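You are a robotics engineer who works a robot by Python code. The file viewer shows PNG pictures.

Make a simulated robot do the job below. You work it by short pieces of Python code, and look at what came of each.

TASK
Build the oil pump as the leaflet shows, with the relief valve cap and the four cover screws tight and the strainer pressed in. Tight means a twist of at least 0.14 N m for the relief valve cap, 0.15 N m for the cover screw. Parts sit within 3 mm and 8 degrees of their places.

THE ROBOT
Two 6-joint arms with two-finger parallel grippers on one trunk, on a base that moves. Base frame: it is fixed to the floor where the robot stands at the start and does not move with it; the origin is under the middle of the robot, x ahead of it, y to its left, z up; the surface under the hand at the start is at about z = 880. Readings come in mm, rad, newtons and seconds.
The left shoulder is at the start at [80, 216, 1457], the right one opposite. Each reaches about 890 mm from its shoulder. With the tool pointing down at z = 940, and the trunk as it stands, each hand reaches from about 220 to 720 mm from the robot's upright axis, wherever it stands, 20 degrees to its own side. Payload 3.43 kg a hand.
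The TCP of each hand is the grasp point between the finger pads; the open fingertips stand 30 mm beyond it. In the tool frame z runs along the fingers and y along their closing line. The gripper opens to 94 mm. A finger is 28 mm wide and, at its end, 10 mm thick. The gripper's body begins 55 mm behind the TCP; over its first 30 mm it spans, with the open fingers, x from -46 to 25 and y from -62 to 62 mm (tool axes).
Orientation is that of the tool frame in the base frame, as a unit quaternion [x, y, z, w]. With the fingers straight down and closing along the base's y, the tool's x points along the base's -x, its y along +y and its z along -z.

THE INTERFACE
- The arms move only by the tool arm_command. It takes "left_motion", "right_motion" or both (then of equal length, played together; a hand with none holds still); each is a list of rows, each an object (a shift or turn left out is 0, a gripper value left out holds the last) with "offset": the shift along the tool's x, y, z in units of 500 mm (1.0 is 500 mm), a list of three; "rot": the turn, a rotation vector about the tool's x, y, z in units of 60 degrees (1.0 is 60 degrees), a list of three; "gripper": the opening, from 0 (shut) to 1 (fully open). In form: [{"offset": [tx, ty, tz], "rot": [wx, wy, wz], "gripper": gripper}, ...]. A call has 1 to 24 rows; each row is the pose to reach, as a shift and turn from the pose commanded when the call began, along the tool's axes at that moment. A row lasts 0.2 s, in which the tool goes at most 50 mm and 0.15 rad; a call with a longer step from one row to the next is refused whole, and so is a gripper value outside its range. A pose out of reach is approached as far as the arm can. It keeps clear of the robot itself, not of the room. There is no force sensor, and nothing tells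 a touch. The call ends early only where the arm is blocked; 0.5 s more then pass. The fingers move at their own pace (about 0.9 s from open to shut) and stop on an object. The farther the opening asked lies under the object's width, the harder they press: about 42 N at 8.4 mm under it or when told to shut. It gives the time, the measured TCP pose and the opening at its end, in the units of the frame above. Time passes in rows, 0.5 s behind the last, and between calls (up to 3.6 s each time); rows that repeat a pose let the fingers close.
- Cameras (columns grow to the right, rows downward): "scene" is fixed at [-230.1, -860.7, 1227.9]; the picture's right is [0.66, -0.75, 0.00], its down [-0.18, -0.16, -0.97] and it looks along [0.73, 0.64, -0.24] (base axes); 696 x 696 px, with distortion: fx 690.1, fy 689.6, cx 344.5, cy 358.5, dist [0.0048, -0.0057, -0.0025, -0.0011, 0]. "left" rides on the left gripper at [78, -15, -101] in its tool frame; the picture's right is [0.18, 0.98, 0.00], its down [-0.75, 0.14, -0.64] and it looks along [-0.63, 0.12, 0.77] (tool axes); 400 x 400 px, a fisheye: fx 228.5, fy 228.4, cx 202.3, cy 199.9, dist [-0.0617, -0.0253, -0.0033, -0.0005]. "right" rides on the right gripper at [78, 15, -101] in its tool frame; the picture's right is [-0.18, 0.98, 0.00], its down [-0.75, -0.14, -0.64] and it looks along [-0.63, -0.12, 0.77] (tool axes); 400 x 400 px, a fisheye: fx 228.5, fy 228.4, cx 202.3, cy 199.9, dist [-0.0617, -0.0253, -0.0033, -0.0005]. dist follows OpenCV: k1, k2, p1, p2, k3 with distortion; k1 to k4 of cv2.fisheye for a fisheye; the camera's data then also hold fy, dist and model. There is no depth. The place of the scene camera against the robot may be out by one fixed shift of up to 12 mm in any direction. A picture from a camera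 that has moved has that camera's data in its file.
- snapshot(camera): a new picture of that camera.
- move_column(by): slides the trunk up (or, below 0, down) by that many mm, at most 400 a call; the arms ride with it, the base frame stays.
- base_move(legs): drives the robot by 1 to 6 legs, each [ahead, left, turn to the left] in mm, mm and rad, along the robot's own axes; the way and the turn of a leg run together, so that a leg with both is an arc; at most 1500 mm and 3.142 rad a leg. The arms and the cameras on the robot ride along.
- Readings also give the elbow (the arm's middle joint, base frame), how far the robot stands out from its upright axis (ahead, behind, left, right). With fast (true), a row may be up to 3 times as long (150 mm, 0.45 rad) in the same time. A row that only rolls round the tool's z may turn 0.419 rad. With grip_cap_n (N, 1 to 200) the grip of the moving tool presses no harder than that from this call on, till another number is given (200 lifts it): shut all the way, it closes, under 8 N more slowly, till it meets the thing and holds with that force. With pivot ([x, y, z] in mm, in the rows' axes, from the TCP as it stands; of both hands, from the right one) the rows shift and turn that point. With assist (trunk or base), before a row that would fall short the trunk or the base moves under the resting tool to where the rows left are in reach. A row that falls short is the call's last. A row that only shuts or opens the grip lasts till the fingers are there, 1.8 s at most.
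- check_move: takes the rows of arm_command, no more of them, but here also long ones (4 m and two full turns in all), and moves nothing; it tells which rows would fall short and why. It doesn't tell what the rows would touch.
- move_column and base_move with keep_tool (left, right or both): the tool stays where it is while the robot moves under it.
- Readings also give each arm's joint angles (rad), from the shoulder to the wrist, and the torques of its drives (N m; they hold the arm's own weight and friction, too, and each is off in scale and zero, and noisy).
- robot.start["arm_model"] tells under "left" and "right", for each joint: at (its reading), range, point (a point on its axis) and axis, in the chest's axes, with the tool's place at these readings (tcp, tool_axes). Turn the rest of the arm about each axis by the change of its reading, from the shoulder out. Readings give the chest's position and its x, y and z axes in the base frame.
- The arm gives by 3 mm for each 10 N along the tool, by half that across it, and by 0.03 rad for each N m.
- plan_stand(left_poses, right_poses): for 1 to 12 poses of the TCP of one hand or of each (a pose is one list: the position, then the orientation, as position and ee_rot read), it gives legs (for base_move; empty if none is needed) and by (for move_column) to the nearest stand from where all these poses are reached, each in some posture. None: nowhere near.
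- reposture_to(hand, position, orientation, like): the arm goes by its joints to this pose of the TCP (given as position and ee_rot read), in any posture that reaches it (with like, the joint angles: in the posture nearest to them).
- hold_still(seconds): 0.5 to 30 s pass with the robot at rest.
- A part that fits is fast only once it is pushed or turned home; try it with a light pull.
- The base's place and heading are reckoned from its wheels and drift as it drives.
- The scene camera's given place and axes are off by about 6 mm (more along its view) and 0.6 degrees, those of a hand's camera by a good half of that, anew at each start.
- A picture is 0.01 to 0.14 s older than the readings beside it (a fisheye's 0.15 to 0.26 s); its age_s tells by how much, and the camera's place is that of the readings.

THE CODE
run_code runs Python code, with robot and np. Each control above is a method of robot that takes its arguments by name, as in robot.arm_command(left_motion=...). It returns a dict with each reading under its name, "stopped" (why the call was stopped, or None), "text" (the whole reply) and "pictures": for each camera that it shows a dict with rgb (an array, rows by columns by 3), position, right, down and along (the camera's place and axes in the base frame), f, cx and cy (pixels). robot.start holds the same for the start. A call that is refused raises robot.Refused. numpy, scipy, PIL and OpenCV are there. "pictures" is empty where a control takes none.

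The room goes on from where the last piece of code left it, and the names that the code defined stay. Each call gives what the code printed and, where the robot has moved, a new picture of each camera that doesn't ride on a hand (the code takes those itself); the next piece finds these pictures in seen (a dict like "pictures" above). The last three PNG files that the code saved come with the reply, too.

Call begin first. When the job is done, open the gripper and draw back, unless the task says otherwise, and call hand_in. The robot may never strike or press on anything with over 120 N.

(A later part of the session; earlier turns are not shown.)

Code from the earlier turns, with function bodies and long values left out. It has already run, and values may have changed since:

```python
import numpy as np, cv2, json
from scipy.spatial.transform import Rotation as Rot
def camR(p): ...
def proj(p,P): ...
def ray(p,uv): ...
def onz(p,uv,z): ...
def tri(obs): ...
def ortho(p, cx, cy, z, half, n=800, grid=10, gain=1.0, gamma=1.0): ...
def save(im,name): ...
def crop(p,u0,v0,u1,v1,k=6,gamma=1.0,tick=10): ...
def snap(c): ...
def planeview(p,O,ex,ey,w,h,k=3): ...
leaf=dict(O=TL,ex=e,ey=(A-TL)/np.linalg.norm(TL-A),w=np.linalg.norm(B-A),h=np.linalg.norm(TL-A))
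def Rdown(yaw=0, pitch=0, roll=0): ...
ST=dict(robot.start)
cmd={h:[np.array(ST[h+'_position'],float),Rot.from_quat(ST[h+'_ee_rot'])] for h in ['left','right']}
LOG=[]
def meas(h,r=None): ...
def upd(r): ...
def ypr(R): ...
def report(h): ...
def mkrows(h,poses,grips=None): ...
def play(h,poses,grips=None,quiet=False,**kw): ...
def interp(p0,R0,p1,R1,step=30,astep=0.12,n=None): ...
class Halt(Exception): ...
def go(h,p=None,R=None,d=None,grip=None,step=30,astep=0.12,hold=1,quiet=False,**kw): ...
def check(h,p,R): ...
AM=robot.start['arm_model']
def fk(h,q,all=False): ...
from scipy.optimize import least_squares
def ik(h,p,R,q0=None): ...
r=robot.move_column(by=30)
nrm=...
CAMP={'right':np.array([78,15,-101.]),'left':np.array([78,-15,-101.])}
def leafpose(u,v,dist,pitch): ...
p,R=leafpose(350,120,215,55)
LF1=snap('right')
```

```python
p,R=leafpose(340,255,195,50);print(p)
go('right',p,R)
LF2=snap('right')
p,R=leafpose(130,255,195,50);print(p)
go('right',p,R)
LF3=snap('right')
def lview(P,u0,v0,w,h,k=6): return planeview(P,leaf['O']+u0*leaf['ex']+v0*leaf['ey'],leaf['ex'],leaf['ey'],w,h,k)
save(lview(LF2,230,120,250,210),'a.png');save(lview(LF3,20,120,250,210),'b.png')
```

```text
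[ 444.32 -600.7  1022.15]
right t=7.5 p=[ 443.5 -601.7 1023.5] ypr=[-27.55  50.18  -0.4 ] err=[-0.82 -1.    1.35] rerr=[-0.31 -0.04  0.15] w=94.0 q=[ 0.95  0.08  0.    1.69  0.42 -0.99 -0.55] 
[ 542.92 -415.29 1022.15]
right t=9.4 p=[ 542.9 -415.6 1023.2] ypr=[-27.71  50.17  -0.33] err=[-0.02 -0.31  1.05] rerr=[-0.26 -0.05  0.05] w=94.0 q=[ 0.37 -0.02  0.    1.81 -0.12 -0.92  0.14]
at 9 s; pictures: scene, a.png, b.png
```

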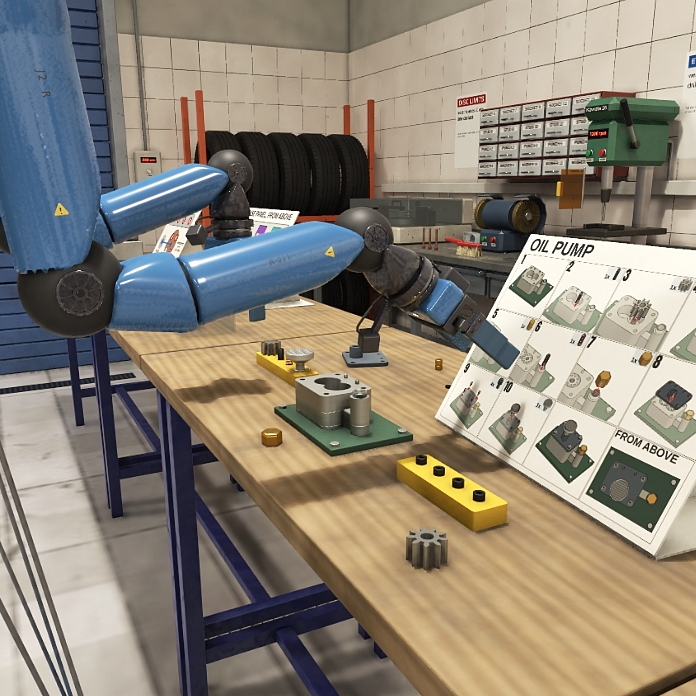

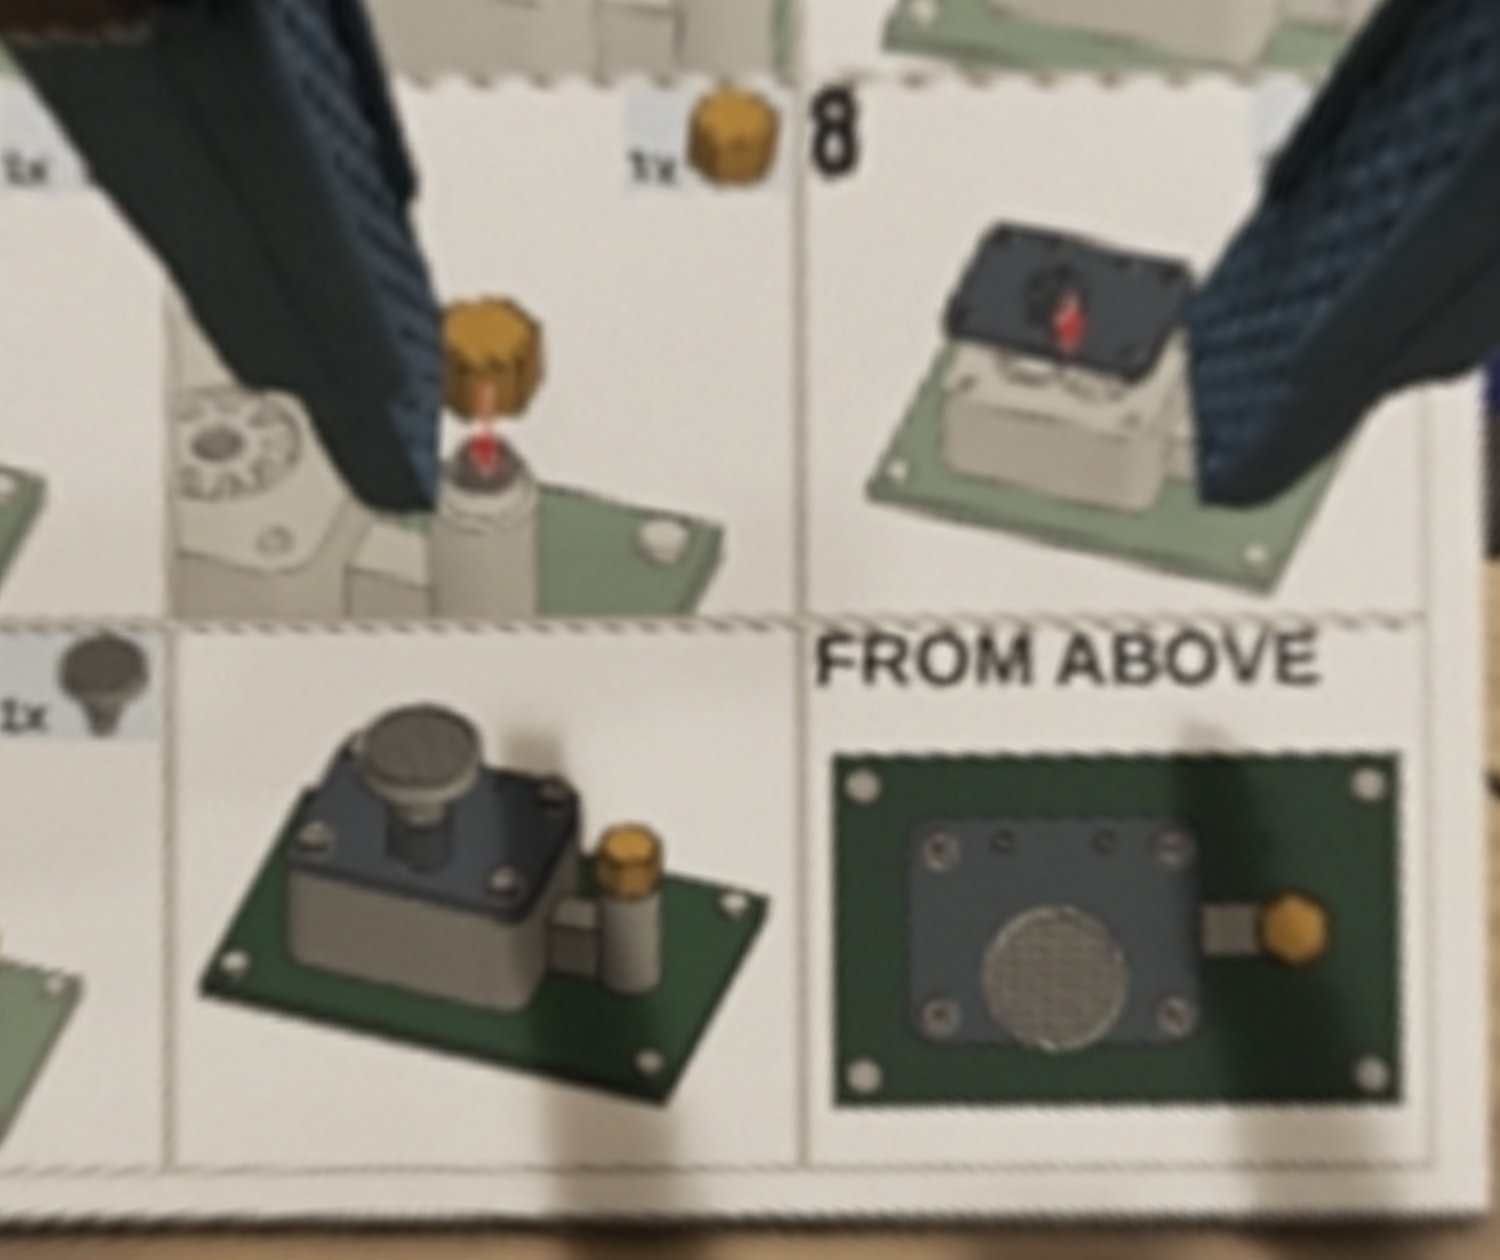

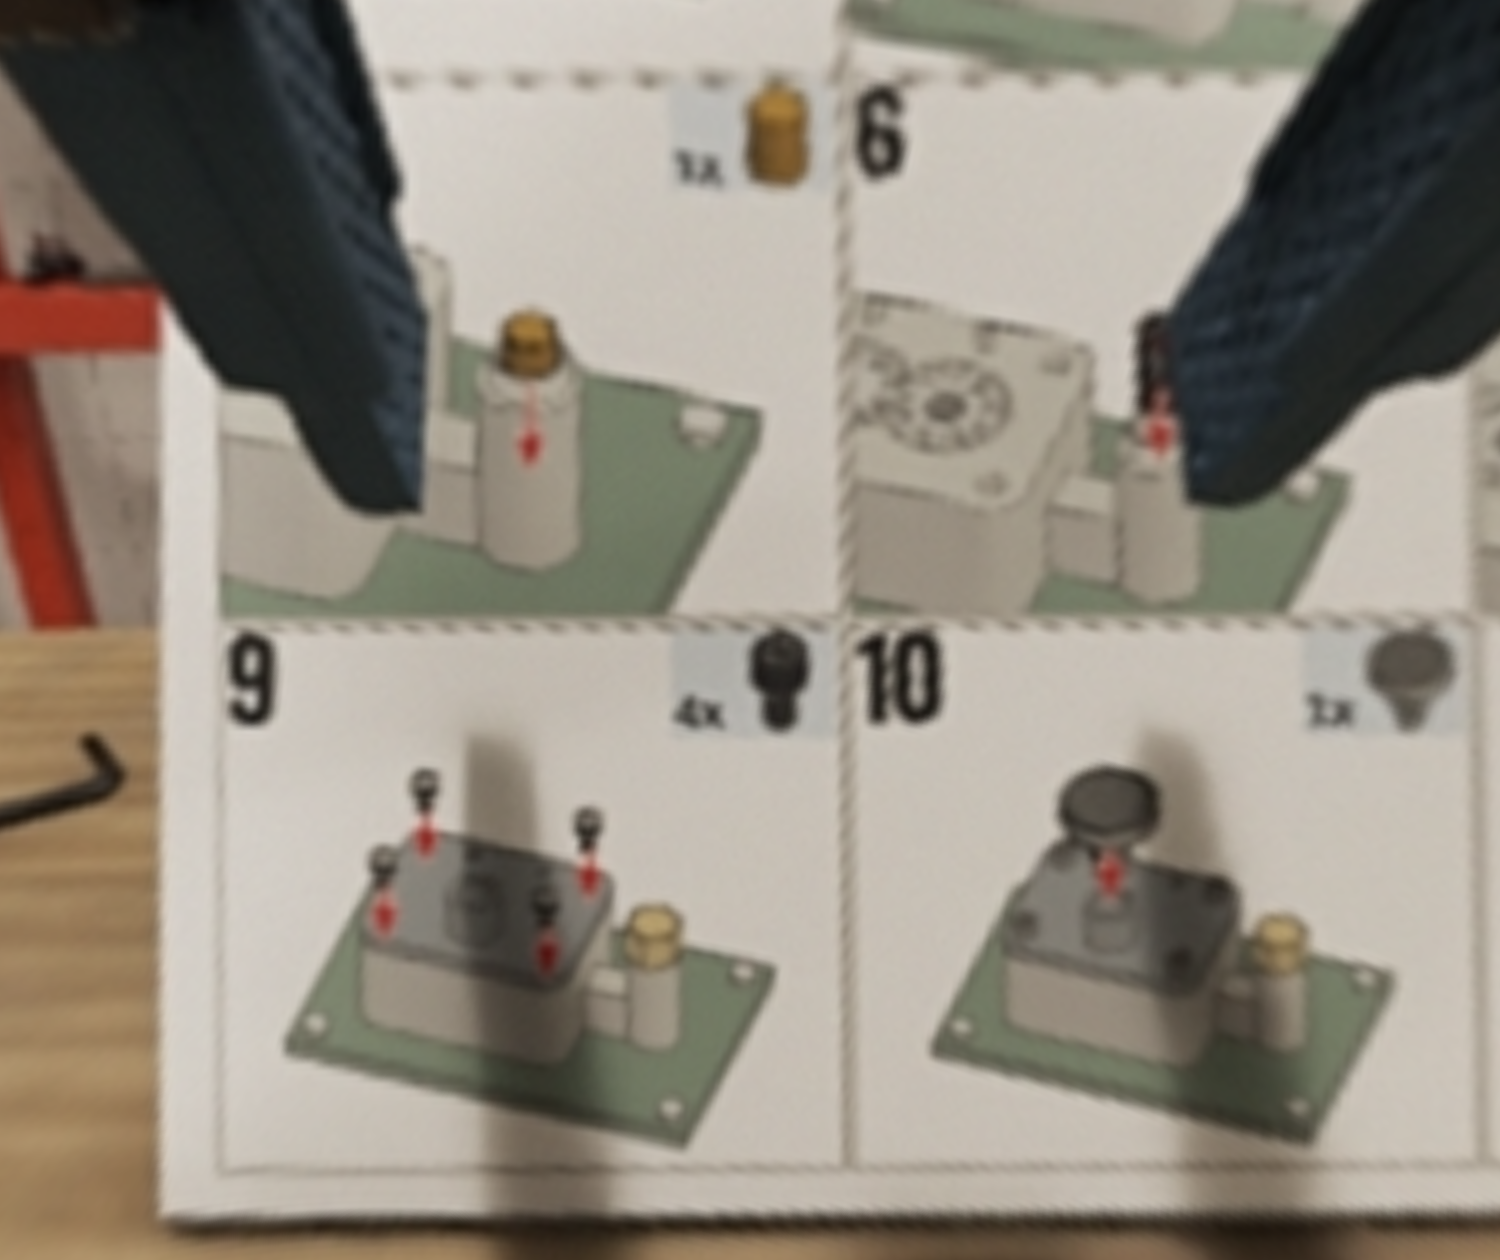

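```python
p,R=leafpose(150,130,185,50);print(p)
go('right',p,R)
LF4=snap('right')
save(lview(LF4,30,30,250,210),'a.png')
go('right',[520,-330,1120],Rdown(-22,30))
go('right',[520,-230,1030],Rdown(-22,0))
P1=snap('right')
save(cv2.resize(P1['rgb'],None,fx=2.5,fy=2.5,interpolation=cv2.INTER_CUBIC),'b.png')
save(ortho(P1,480,-225,935,110,1100,20),'c.png')
```

```text
[ 594.99 -465.63 1126.45]
right t=10.8 p=[ 594.3 -465.5 1126.5] ypr=[-27.72  50.    -0.22] err=[-0.69  0.13  0.05] rerr=[-0.13  0.07  0.11] w=94.0 q=[ 0.44  0.23  0.    1.84 -0.04 -1.19  0.04] 
right t=12.9 p=[ 521.3 -329.3 1121.7] ypr=[-22.26  29.85   0.21] err=[1.3 0.7 1.7] rerr=[ 0.22  0.07 -0.15] w=94.0 q=[ 0.21  0.13  0.    2.12 -0.09 -1.73  0.14] 
right t=14.6 p=[ 519.8 -231.  1031. ] ypr=[-22.37  -0.11  -0.02] err=[-0.2 -1.   1. ] rerr=[ 0.02  0.11 -0.37] w=94.0 q=[ 0.03  0.27  0.    1.7   0.   -1.97  0.36]
at 15 s; pictures: scene, a.png, b.png, c.png
```

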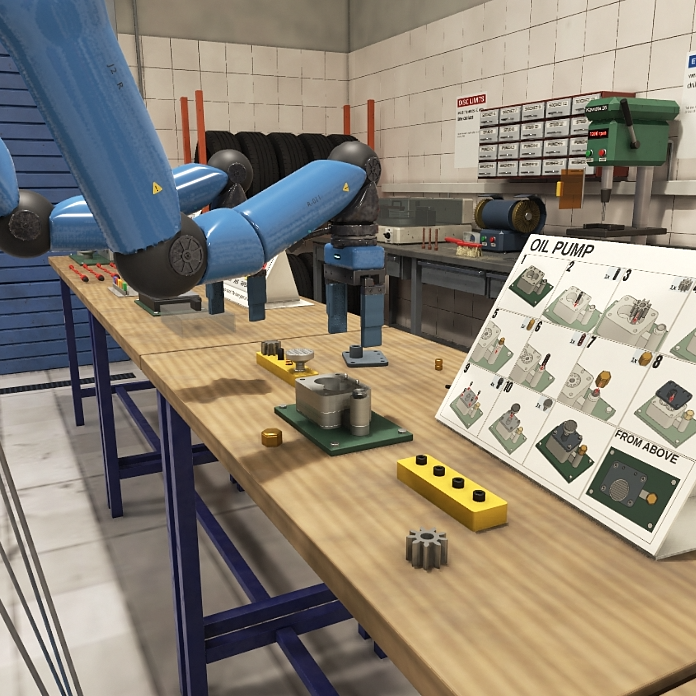

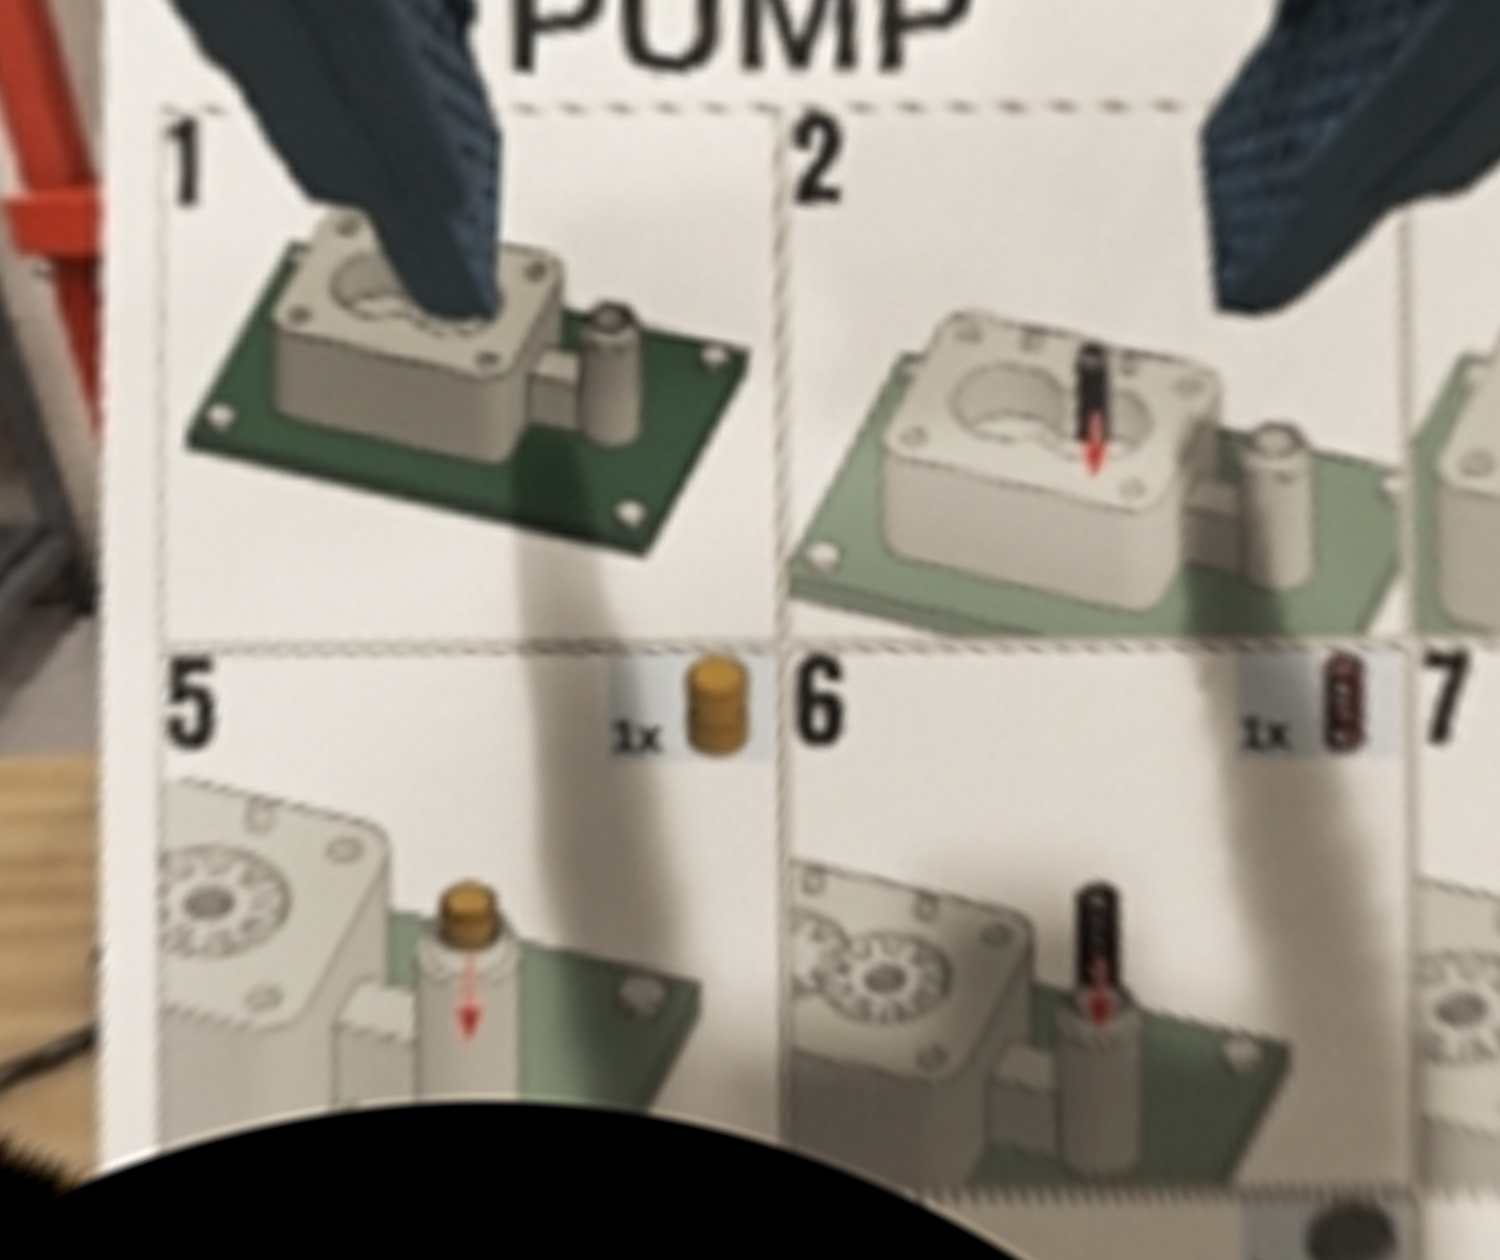

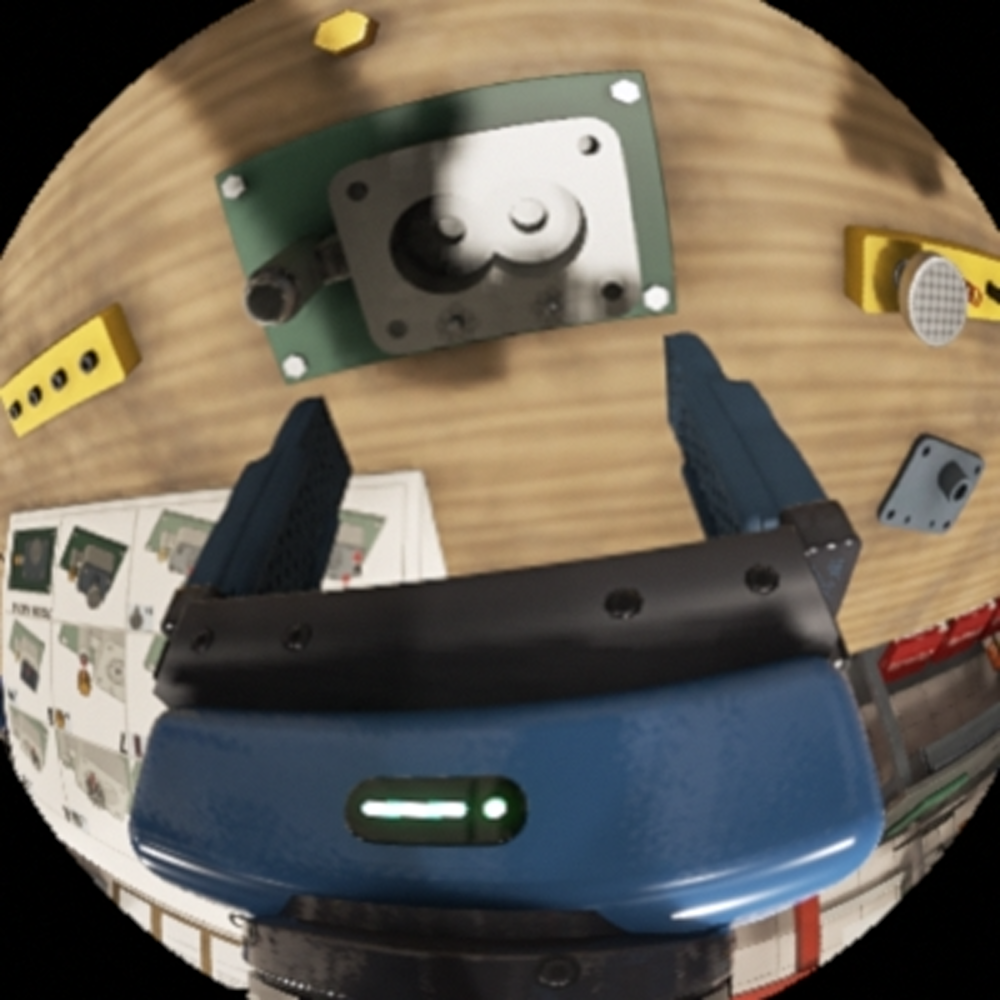

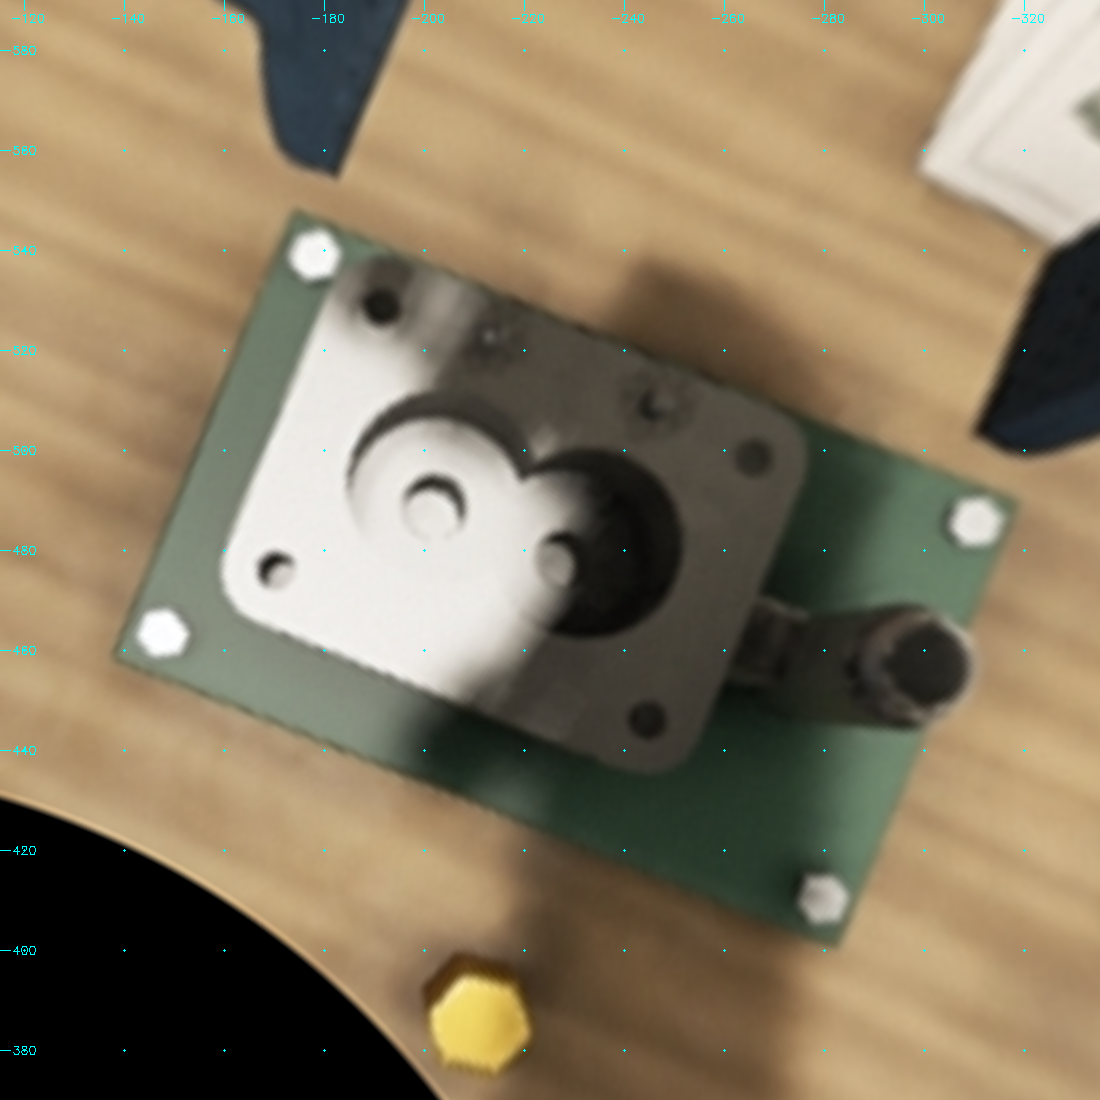

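```python
PICS=[]
def shot(h,tag=''):
    p=snap(h);p=dict(p);p['h']=h;p['tag']=tag
    if h!='scene':
        p['mp'],p['mR']=meas(h);p['cp'],p['cR']=cmd[h][0].copy(),cmd[h][1];p['q']=np.array(ST[h+'_joint angles']);p['w']=ST[h+'_width']
    p['id']=len(PICS);PICS.append(p);return p
CAL=[shot('right','cal')]
C0=np.array([478,-228,0.])
def around(yaw,fwd,z,pitch=0,side=0,roll=0,C=None):
    C=C0 if C is None else C
    a=np.radians(yaw);return np.array([C[0]+fwd*np.cos(a)-side*np.sin(a),C[1]+fwd*np.sin(a)+side*np.cos(a),z]),Rdown(yaw,pitch,roll)
plan=[(-22,20,995,0),(-22,-20,1000,0),(-22,40,1000,20),(-22,20,1000,35),(20,20,1000,0),(60,20,1000,0),(100,15,1000,0),(140,10,1000,0),(100,30,1000,15),(40,30,1010,20),(-60,30,1010,20),(-70,20,1000,0),(-110,15,1000,0),(-150,10,1000,0),(-22,50,1010,0)]
for a in plan:
    p,R=around(*a);q,e,m=ik('right',p,R,[0,0.2,0,1.7,0,-1.9,-np.radians(a[0])]);print(a,p,q,round(e,2),round(m,2))
```

```text
(-22, 20, 995, 0) [ 496.54 -235.49  995.  ] [ 0.05  0.18  0.    1.7  -0.   -1.89  0.34] 0.0 0.12
(-22, -20, 1000, 0) [ 459.46 -220.51 1000.  ] [ 0.01  0.09  0.    1.84 -0.   -1.93  0.37] 0.0 0.08
(-22, 40, 1000, 20) [ 515.09 -242.98 1000.  ] [ 0.    0.05  0.    1.84 -0.13 -1.57  0.36] 0.0 0.44
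(-22, 20, 1000, 35) [ 496.54 -235.49 1000.  ] [-0.08 -0.13  0.    1.96 -0.27 -1.28  0.47] 0.0 0.61
(20, 20, 1000, 0) [ 496.79 -221.16 1000.  ] [ 0.01  0.18  0.    1.72 -0.   -1.9  -0.36] 0.0 0.11
(60, 20, 1000, 0) [ 488.   -210.68 1000.  ] [-0.01  0.16  0.    1.75 -0.   -1.91 -1.04] 0.0 0.1
(100, 15, 1000, 0) [ 475.4  -213.23 1000.  ] [-0.01  0.13  0.    1.79 -0.   -1.92 -1.74] 0.0 0.09
(140, 10, 1000, 0) [ 470.34 -221.57 1000.  ] [ 0.02  0.11  0.    1.81 -0.   -1.92 -2.46] 0.0 0.09
(100, 30, 1000, 15) [ 472.79 -198.46 1000.  ] [ 0.09  0.15  0.    1.75  0.27 -1.95 -1.74] 0.0 0.06
(40, 30, 1010, 20) [ 500.98 -208.72 1010.  ] [ 0.1   0.06  0.    1.87  0.25 -1.68 -0.74] 0.0 0.33
(-60, 30, 1010, 20) [ 493.   -253.98 1010.  ] [-0.06  0.08  0.    1.84 -0.32 -1.75  1.02] 0.0 0.26
(-70, 20, 1000, 0) [ 484.84 -246.79 1000.  ] [ 0.08  0.16  0.    1.75 -0.   -1.91  1.14] 0.0 0.1
(-110, 15, 1000, 0) [ 472.87 -242.1  1000.  ] [ 0.07  0.12  0.    1.8  -0.   -1.92  1.85] 0.0 0.09
(-150, 10, 1000, 0) [ 469.34 -233.   1000.  ] [ 0.05  0.11  0.    1.81 -0.   -1.92  2.57] 0.0 0.09
(-22, 50, 1010, 0) [ 524.36 -246.73 1010.  ] [ 0.07  0.27  0.    1.63 -0.   -1.9   0.31] 0.0 0.11
at 15 s; pictures: none, as the robot has not moved
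```

```python
for a in plan:
    p,R=around(*a);go('right',p,R,astep=0.14,hold=2);CAL.append(shot('right','cal'))
for P in CAL:
    Rc=Rot.from_matrix(camR(P).T)
    print(P['id'],P['mR'].inv().apply(P['position']-P['mp']),np.degrees((P['mR'].inv()*Rc).as_rotvec()),'|',P['cR'].inv().apply(P['position']-P['cp']))
def sheet(ims,nc):
    h,w=ims[0].shape[:2];ims=list(ims)+[np.zeros_like(ims[0])]*((-len(ims))%nc)
    return np.vstack([np.hstack(ims[i:i+nc]) for i in range(0,len(ims),nc)])
save(sheet([ortho(P,480,-228,935,100,400,0) for P in CAL],4),'a.png')
```

```text
right t=15.7 p=[ 496.8 -235.1  996.5] ypr=[-22.26  -0.11  -0.02] err=[0.26 0.39 1.5 ] rerr=[ 0.02  0.11 -0.26] w=94.0 q=[ 0.05  0.18  0.    1.7   0.   -1.89  0.34] 
right t=17.0 p=[ 459.1 -221.7 1000.2] ypr=[-22.26  -0.     0.  ] err=[-0.36 -1.19  0.2 ] rerr=[ 0.    0.   -0.26] w=94.0 q=[ 0.01  0.09  0.    1.84  0.   -1.93  0.38] 
right t=18.6 p=[ 513.9 -243.3 1000.4] ypr=[-21.88  19.72  -0.06] err=[-1.19 -0.32  0.4 ] rerr=[0.05 0.28 0.1 ] w=94.0 q=[ 0.    0.06  0.    1.84 -0.13 -1.58  0.36] 
right t=19.9 p=[ 496.2 -234.1  999.1] ypr=[-21.98  35.    -0.08] err=[-0.34  1.39 -0.9 ] rerr=[-0.06  0.03 -0.03] w=94.0 q=[-0.08 -0.13  0.    1.96 -0.27 -1.28  0.47] 
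right t=21.7 p=[ 495.6 -219.9 1000.2] ypr=[19.92 -0.09  0.13] err=[-1.19  1.26  0.2 ] rerr=[ 0.09  0.13 -0.08] w=94.0 q=[ 0.01  0.19  0.    1.71  0.   -1.91 -0.36] 
right t=23.2 p=[ 486.9 -209.4  999.6] ypr=[60.   -0.36  0.07] err=[-1.1   1.28 -0.4 ] rerr=[-0.27  0.24  0.  ] w=94.0 q=[-0.02  0.17  0.    1.74 -0.   -1.92 -1.03] 
right t=24.7 p=[ 474.7 -212.   999. ] ypr=[100.14  -0.06   0.25] err=[-0.7   1.23 -1.  ] rerr=[-0.1   0.24  0.14] w=94.0 q=[-0.01  0.13  0.    1.78  0.   -1.92 -1.74] 
right t=26.2 p=[ 469.6 -220.8 1000.3] ypr=[140.12   0.07   0.15] err=[-0.74  0.77  0.3 ] rerr=[-0.07  0.15  0.12] w=94.0 q=[ 0.01  0.12  0.    1.8  -0.   -1.93 -2.46] 
right t=28.1 p=[ 471.8 -198.  1001.1] ypr=[99.88 15.02  0.17] err=[-0.99  0.46  1.1 ] rerr=[-0.01  0.17 -0.08] w=94.0 q=[ 0.09  0.15  0.    1.74  0.27 -1.95 -1.74] 
right t=30.3 p=[ 500.4 -207.8 1011. ] ypr=[39.82 20.   -0.26] err=[-0.58  0.92  1.  ] rerr=[-0.19 -0.16 -0.27] w=94.0 q=[ 0.1   0.06  0.    1.87  0.24 -1.67 -0.74] 
right t=33.4 p=[ 492.3 -254.1 1011.1] ypr=[-60.35  20.19  -0.12] err=[-0.7  -0.12  1.1 ] rerr=[-0.22  0.   -0.39] w=94.0 q=[-0.07  0.08  0.    1.84 -0.32 -1.75  1.03] 
right t=34.5 p=[ 484.5 -246.7 1001.6] ypr=[-69.96  -0.09  -0.07] err=[-0.34  0.09  1.6 ] rerr=[0.07 0.09 0.04] w=94.0 q=[ 0.07  0.16  0.    1.75  0.   -1.91  1.15] 
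right t=36.0 p=[ 472.6 -243.1  999.7] ypr=[-110.2   -0.     0. ] err=[-0.27 -1.   -0.3 ] rerr=[ 0.   0.  -0.2] w=94.0 q=[ 0.07  0.13  0.    1.79  0.   -1.92  1.86] 
right t=37.5 p=[ 468.4 -231.9 1000.5] ypr=[-150.23    0.08   -0.14] err=[-0.94  1.1   0.5 ] rerr=[ 0.08  0.14 -0.23] w=94.0 q=[ 0.04  0.12  0.    1.8   0.   -1.92  2.58] 
right t=41.2 p=[ 524.5 -247.1 1009.4] ypr=[-21.9   -0.22  -0.04] err=[ 0.14 -0.37 -0.6 ] rerr=[0.04 0.22 0.1 ] w=94.0 q=[ 0.07  0.27  0.    1.63  0.   -1.91  0.31] 
0 [ 78.19  14.47 -99.65] [-29.05 -34.9   95.99] | [  77.71   14.01 -100.8 ]
1 [ 78.4   14.95 -98.35] [-29.08 -34.89  96.21] | [  78.05   15.81 -100.  ]
2 [  76.83   14.8  -101.  ] [-29.01 -34.96  96.15] | [  76.65   13.91 -101.2 ]
3 [  76.38   14.53 -100.38] [-28.87 -34.96  96.13] | [  76.71   13.68 -101.46]
4 [  76.49   13.18 -100.58] [-29.03 -34.92  96.2 ] | [  77.7    14.45 -100.31]
5 [ 76.55  13.98 -99.74] [-28.84 -34.75  96.07] | [  77.06   15.45 -100.1 ]
6 [  78.46   12.93 -101.5 ] [-29.08 -34.97  96.12] | [  77.27   14.39 -101.6 ]
7 [  78.33   14.63 -101.36] [-28.88 -35.07  95.98] | [  76.93   14.47 -100.5 ]
8 [ 78.45  14.75 -99.76] [-29.07 -34.87  96.14] | [  77.54   14.21 -100.  ]
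9 [ 80.08  16.3  -98.89] [-28.81 -34.89  96.04] | [ 79.2   17.12 -99.8 ]
10 [ 79.48  13.28 -99.22] [-28.88 -34.88  96.07] | [  78.96   15.14 -100.04]
11 [ 79.84  14.9  -99.39] [-29.13 -34.78  96.  ] | [  79.93   15.11 -100.18]
12 [ 77.14  15.3  -98.29] [-29.05 -34.94  96.26] | [  77.19   15.07 -100.  ]
13 [  78.2    12.99 -100.6 ] [-28.96 -34.91  95.98] | [  77.12   13.36 -100.3 ]
14 [ 78.62  15.54 -98.85] [-29.07 -34.86  95.92] | [ 78.43  14.68 -99.2 ]
15 [  77.91   14.46 -101.11] [-28.84 -34.76  96.08] | [  77.27   14.11 -100.8 ]
at 41 s; pictures: scene, a.png
```

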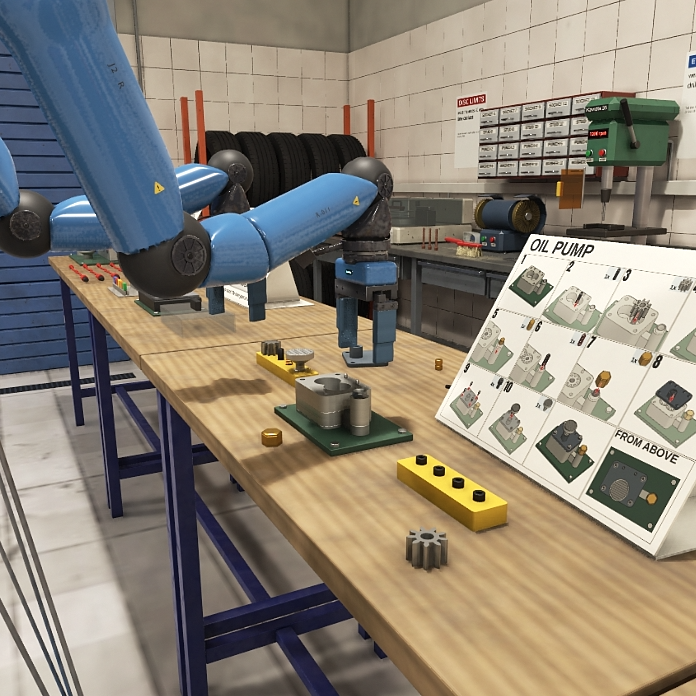

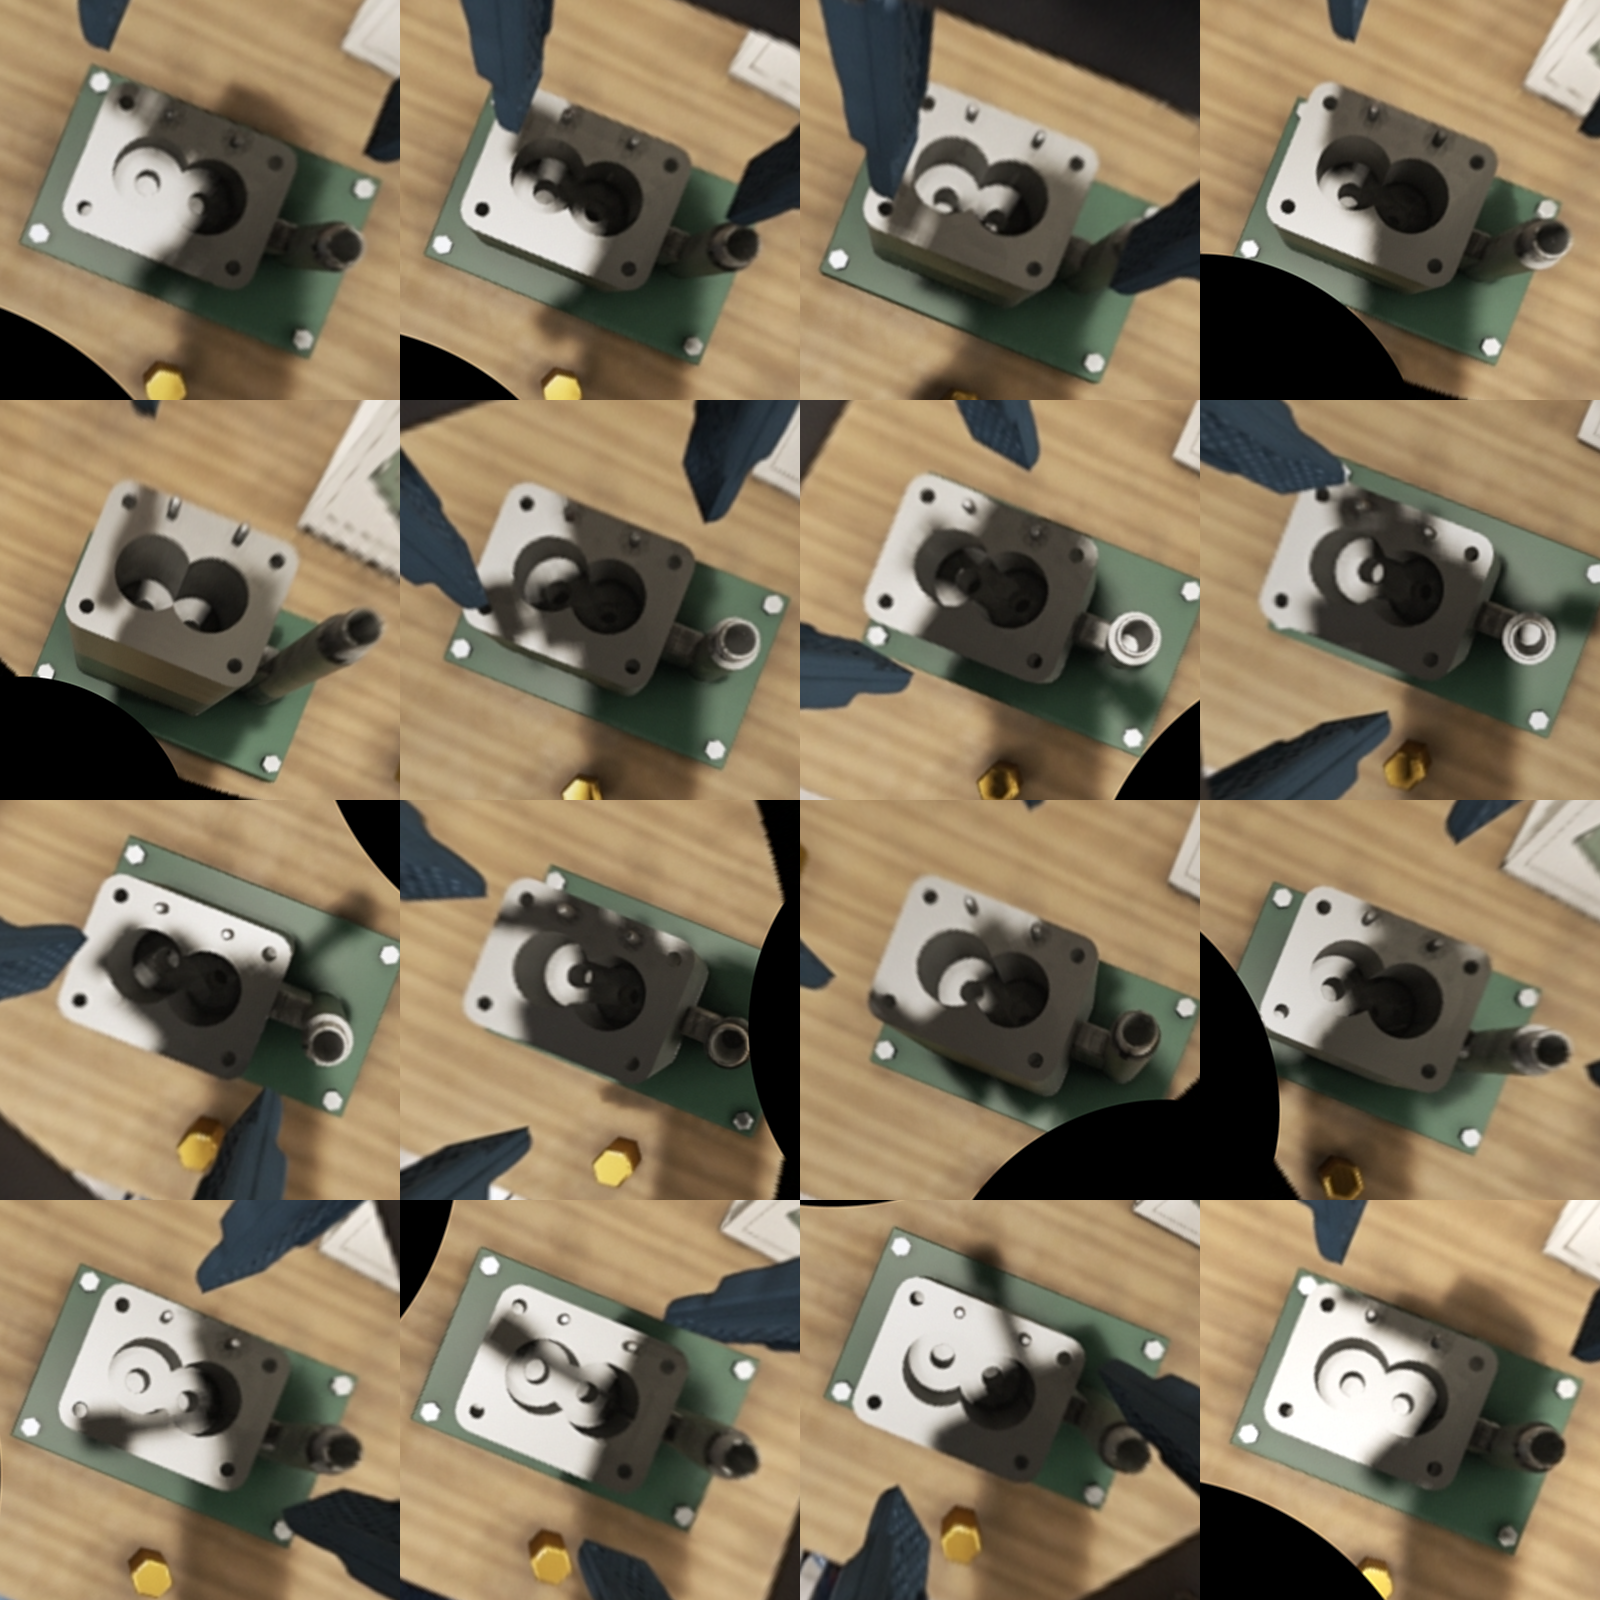

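```python
def o2uv(P,px,cx,cy,z,half,n):
    s=2*half/n;return proj(P,[cx-(px[1]-(n-1)/2)*s,cy-(px[0]-(n-1)/2)*s,z])
def T(obs): return tri([(CAL[i],o2uv(CAL[i],px,480,-228,935,100,400)) for i,px in obs])
F={}
for n,obs in dict(hBL=[(0,(126,102)),(4,(129,102)),(14,(116,98)),(8,(121,95))],hFL=[(0,(85,208)),(4,(87,206)),(14,(74,202)),(8,(79,200))],hBR=[(0,(275,163)),(4,(277,161)),(14,(264,159)),(8,(270,154))],hFR=[(0,(233,268)),(4,(235,266)),(14,(221,262)),(8,(228,259))],
 bBL=[(0,(99,81)),(14,(101,46)),(8,(134,54)),(11,(82,97))],bFL=[(0,(39,233)),(14,(41,191)),(2,(38,259)),(4,(46,272))],bBR=[(0,(364,188)),(14,(353,149)),(8,(389,154)),(10,(385,207))],bFR=[(0,(303,339)),(14,(294,293)),(8,(332,300)),(4,(271,363))],
 tower=[(0,(345,245)),(4,(365,226)),(8,(327,246)),(14,(331,250))],cap=[(0,(165,385)),(12,(150,378)),(13,(150,363)),(14,(161,341)),(9,(215,365))]).items():
    X,res=T(obs);F[n]=X;print(n,X,res)
```

```text
hBL [ 530.43 -189.85  934.8 ] [array([2.2, 0.7]), array([ 4.1, -0.2]), array([4.7, 1.5]), array([2.4, 0. ])]
hFL [ 477.98 -168.84  934.58] [array([3.2, 1.1]), array([ 4.9, -0.3]), array([4.1, 1.6]), array([ 2.3, -0.1])]
hBR [ 499.9  -264.04  934.49] [array([2.6, 0.1]), array([ 3.3, -1.6]), array([4. , 1.9]), array([3.8, 1.4])]
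hFR [ 447.44 -242.75  934.52] [array([ 3. , -0.1]), array([ 4.6, -2.6]), array([3.9, 2.3]), array([2.8, 1.4])]
bBL [ 559.25 -173.5   890.6 ] [array([ 1.7, -0.4]), array([2.1, 1.1]), array([ 2.3, -0.3]), array([3.1, 0.6])]
bFL [ 466.72 -137.65  890.24] [array([1.3, 0.5]), array([3.8, 1.7]), array([1.4, 0.6]), array([ 2.6, -0.9])]
bBR [ 495.43 -334.67  891.65] [array([2.7, 0.2]), array([3.1, 1. ]), array([3.1, 1.1]), array([ 2.6, -1.2])]
bFR [ 402.53 -297.78  891.16] [array([ 2.3, -0.4]), array([2.9, 1.6]), array([2. , 1.8]), array([ 2.4, -2.3])]
tower [ 458.59 -292.18  945.68] [array([ 2.7, -0.4]), array([ 3.4, -2.9]), array([3.1, 1.2]), array([3. , 3.2])]
cap [ 370.16 -212.53  889.29] [array([ 2. , -2.5]), array([ 1.7, -0.3]), array([ 2.6, -0.7]), array([2.3, 1.6]), array([1.7, 1.7])]
at 41 s; pictures: none, as the robot has not moved
```

```python
from scipy import ndimage as ndi
HE={'right':np.zeros(6),'left':np.zeros(6)}   # correction in the camera frame: rotvec(rad), shift(mm)
def cor(P,he=None,dv=None):
    he=HE[P['h']] if he is None else he
    Rc=camR(P.get('raw',P)).T;pos=np.asarray(P.get('raw',P)['position'],float)
    pos=pos+Rc@he[3:6];Rc=Rc@Rot.from_rotvec(he[:3]).as_matrix()
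    if dv is not None:
        pos=pos+dv[3:6];Rc=Rot.from_rotvec(dv[:3]).as_matrix()@Rc
    Q=dict(P);Q['raw']=P.get('raw',P);Q['position']=pos;Q['right'],Q['down'],Q['along']=Rc.T
    return Q
OBS=[]
for n,obs in dict(hBL=[(0,(126,102)),(4,(129,102)),(14,(116,98)),(8,(121,95))],hFL=[(0,(85,208)),(4,(87,206)),(14,(74,202)),(8,(79,200))],hBR=[(0,(275,163)),(4,(277,161)),(14,(264,159)),(8,(270,154))],hFR=[(0,(233,268)),(4,(235,266)),(14,(221,262)),(8,(228,259))],
 bBL=[(0,(99,81)),(14,(101,46)),(8,(134,54)),(11,(82,97))],bFL=[(0,(39,233)),(14,(41,191)),(2,(38,259)),(4,(46,272))],bBR=[(0,(364,188)),(14,(353,149)),(8,(389,154)),(10,(385,207))],bFR=[(0,(303,339)),(14,(294,293)),(8,(332,300)),(4,(271,363))]).items():
    for i,px in obs: OBS.append((i,n,o2uv(CAL[i],px,480,-228,935,100,400)))
def BA(OBS,F,h,perview=None,fixed=(),verbose=True):
    names=sorted({o[1] for o in OBS}-set(fixed));ids=sorted({o[0] for o in OBS})
    x0=np.r_[HE[h],np.concatenate([F[n] for n in names]) if names else [],np.zeros(6*len(ids) if perview else 0)]
    def unpack(x):
        G=dict(F);G.update({n:x[6+3*i:9+3*i] for i,n in enumerate(names)})
        dv={i:(x[6+3*len(names)+6*k:][:6] if perview else None) for k,i in enumerate(ids)}
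        return x[:6],G,dv
    def f(x,raw=False):
        he,G,dv=unpack(x);out=[]
        for i in ids:
            Q=cor(PICS[i],he,dv[i]);oo=[o for o in OBS if o[0]==i]
            out.append((proj(Q,np.array([G[o[1]] for o in oo]))-np.array([o[2] for o in oo])).ravel()/0.25)
        if raw: return out
        out.append(he[:3]/0.01);out.append(he[3:]/5)
        if perview:
            for i in ids: out.append(dv[i][:3]/perview[0]);out.append(dv[i][3:]/perview[1])
        return np.concatenate(out)
    s=least_squares(f,x0,loss='soft_l1',f_scale=2,x_scale='jac')
    he,G,dv=unpack(s.x);res=f(s.x,True)
    if verbose:
        sd=np.sqrt(np.diag(np.linalg.inv(s.jac.T@s.jac)))
        print('he',np.degrees(he[:3]),he[3:],'sd',np.degrees(sd[:3]),sd[3:6],'rms px',0.25*np.sqrt(np.mean(np.concatenate(res)**2)))
    return he,G,dv,dict(zip(ids,res))
he,G,dv,res=BA(OBS,F,'right');HE['right']=he;F.update(G)
def gray(P):
    if 'g' not in P: P['g']=np.log(P['rgb'].astype(np.float32).mean(2)+12)
    return P['g']
def samp(g,uv):
    return ndi.map_coordinates(g,[uv[...,1],uv[...,0]],order=3,mode='nearest',prefilter=False)
def patch(P,X,half,s=0.2,img=None):
    n=int(2*half/s)+1;c=(np.arange(n)-(n-1)/2)*s
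    W=np.stack([X[0]-c[:,None]+0*c,X[1]-c[None,:]+0*c[:,None],np.full((n,n),X[2])],-1)
    uv=proj(P,W).astype(np.float32)
    return cv2.remap(gray(P) if img is None else img,uv[...,0],uv[...,1],cv2.INTER_CUBIC),uv
def findcirc(P,X,r,pol,search=2.0,s=0.1):
    # pol=+1: brighter outside, -1: brighter inside, 0: either
    g,uv=patch(P,X,r+search+2,s);g=cv2.GaussianBlur(g,(0,0),0.25/s);n=g.shape[0];c=(n-1)/2
    gy,gx=np.gradient(g/s);a=np.linspace(0,2*np.pi,48,endpoint=False)
    k=int(search/s);dd=np.arange(-k,k+1)
    sc=0;vals=[]
    for t in a:
        gr=gx*np.cos(t)+gy*np.sin(t)
        v=cv2.getRectSubPix(gr.astype(np.float32),(2*k+1,2*k+1),(c+r/s*np.cos(t),c+r/s*np.sin(t)))
        v=np.abs(v) if pol==0 else np.maximum(v*pol,0)
        vals.append(v);sc=sc+np.sqrt(v+0.005)
    i,j=np.unravel_index(np.argmax(sc),sc.shape)
    q=np.array([v[i,j] for v in vals])
    Y=np.array([X[0]-dd[i]*s,X[1]-dd[j]*s,X[2]])
    return Y,np.percentile(q,20),np.median(q)
def show(P,X,half,n=130,r=None,Y=None,gamma=0.7):
    im=ortho(P,X[0],X[1],X[2],half,n,0,gamma=gamma);s=2*half/n
    if r is not None:
        Y=X if Y is None else Y
        for t in np.linspace(0,2*np.pi,16,endpoint=False):
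            cv2.circle(im,(int(round((X[1]-Y[1]-r*np.cos(t))/s+(n-1)/2)),int(round((X[0]-Y[0]-r*np.sin(t))/s+(n-1)/2))),1,(255,0,0),-1)
    return im
ims=[];DET={}
for n in ['hBL','hFL','hBR','hFR','bBL','bFL','bBR','bFR']:
    r,pol=(3.6,1) if n[0]=='h' else (6.1,-1)
    for P in CAL:
        Q=cor(P);Y,q20,q50=findcirc(Q,F[n],r,pol);DET[(P['id'],n)]=(proj(Q,Y),q20,q50,Y-F[n])
        im=show(Q,F[n],9,100,r,Y);cv2.putText(im,'%.2f'%q20,(2,12),0,0.4,(0,255,255));ims.append(im)
save(sheet(ims,16),'a.png')
```

```text
he [-0.04 -0.47  0.75] [ 3.54  3.92 -5.59] sd [0.13 0.12 0.14] [0.29 0.58 0.85] rms px 0.4160974253655882
at 41 s; pictures: a.png
```

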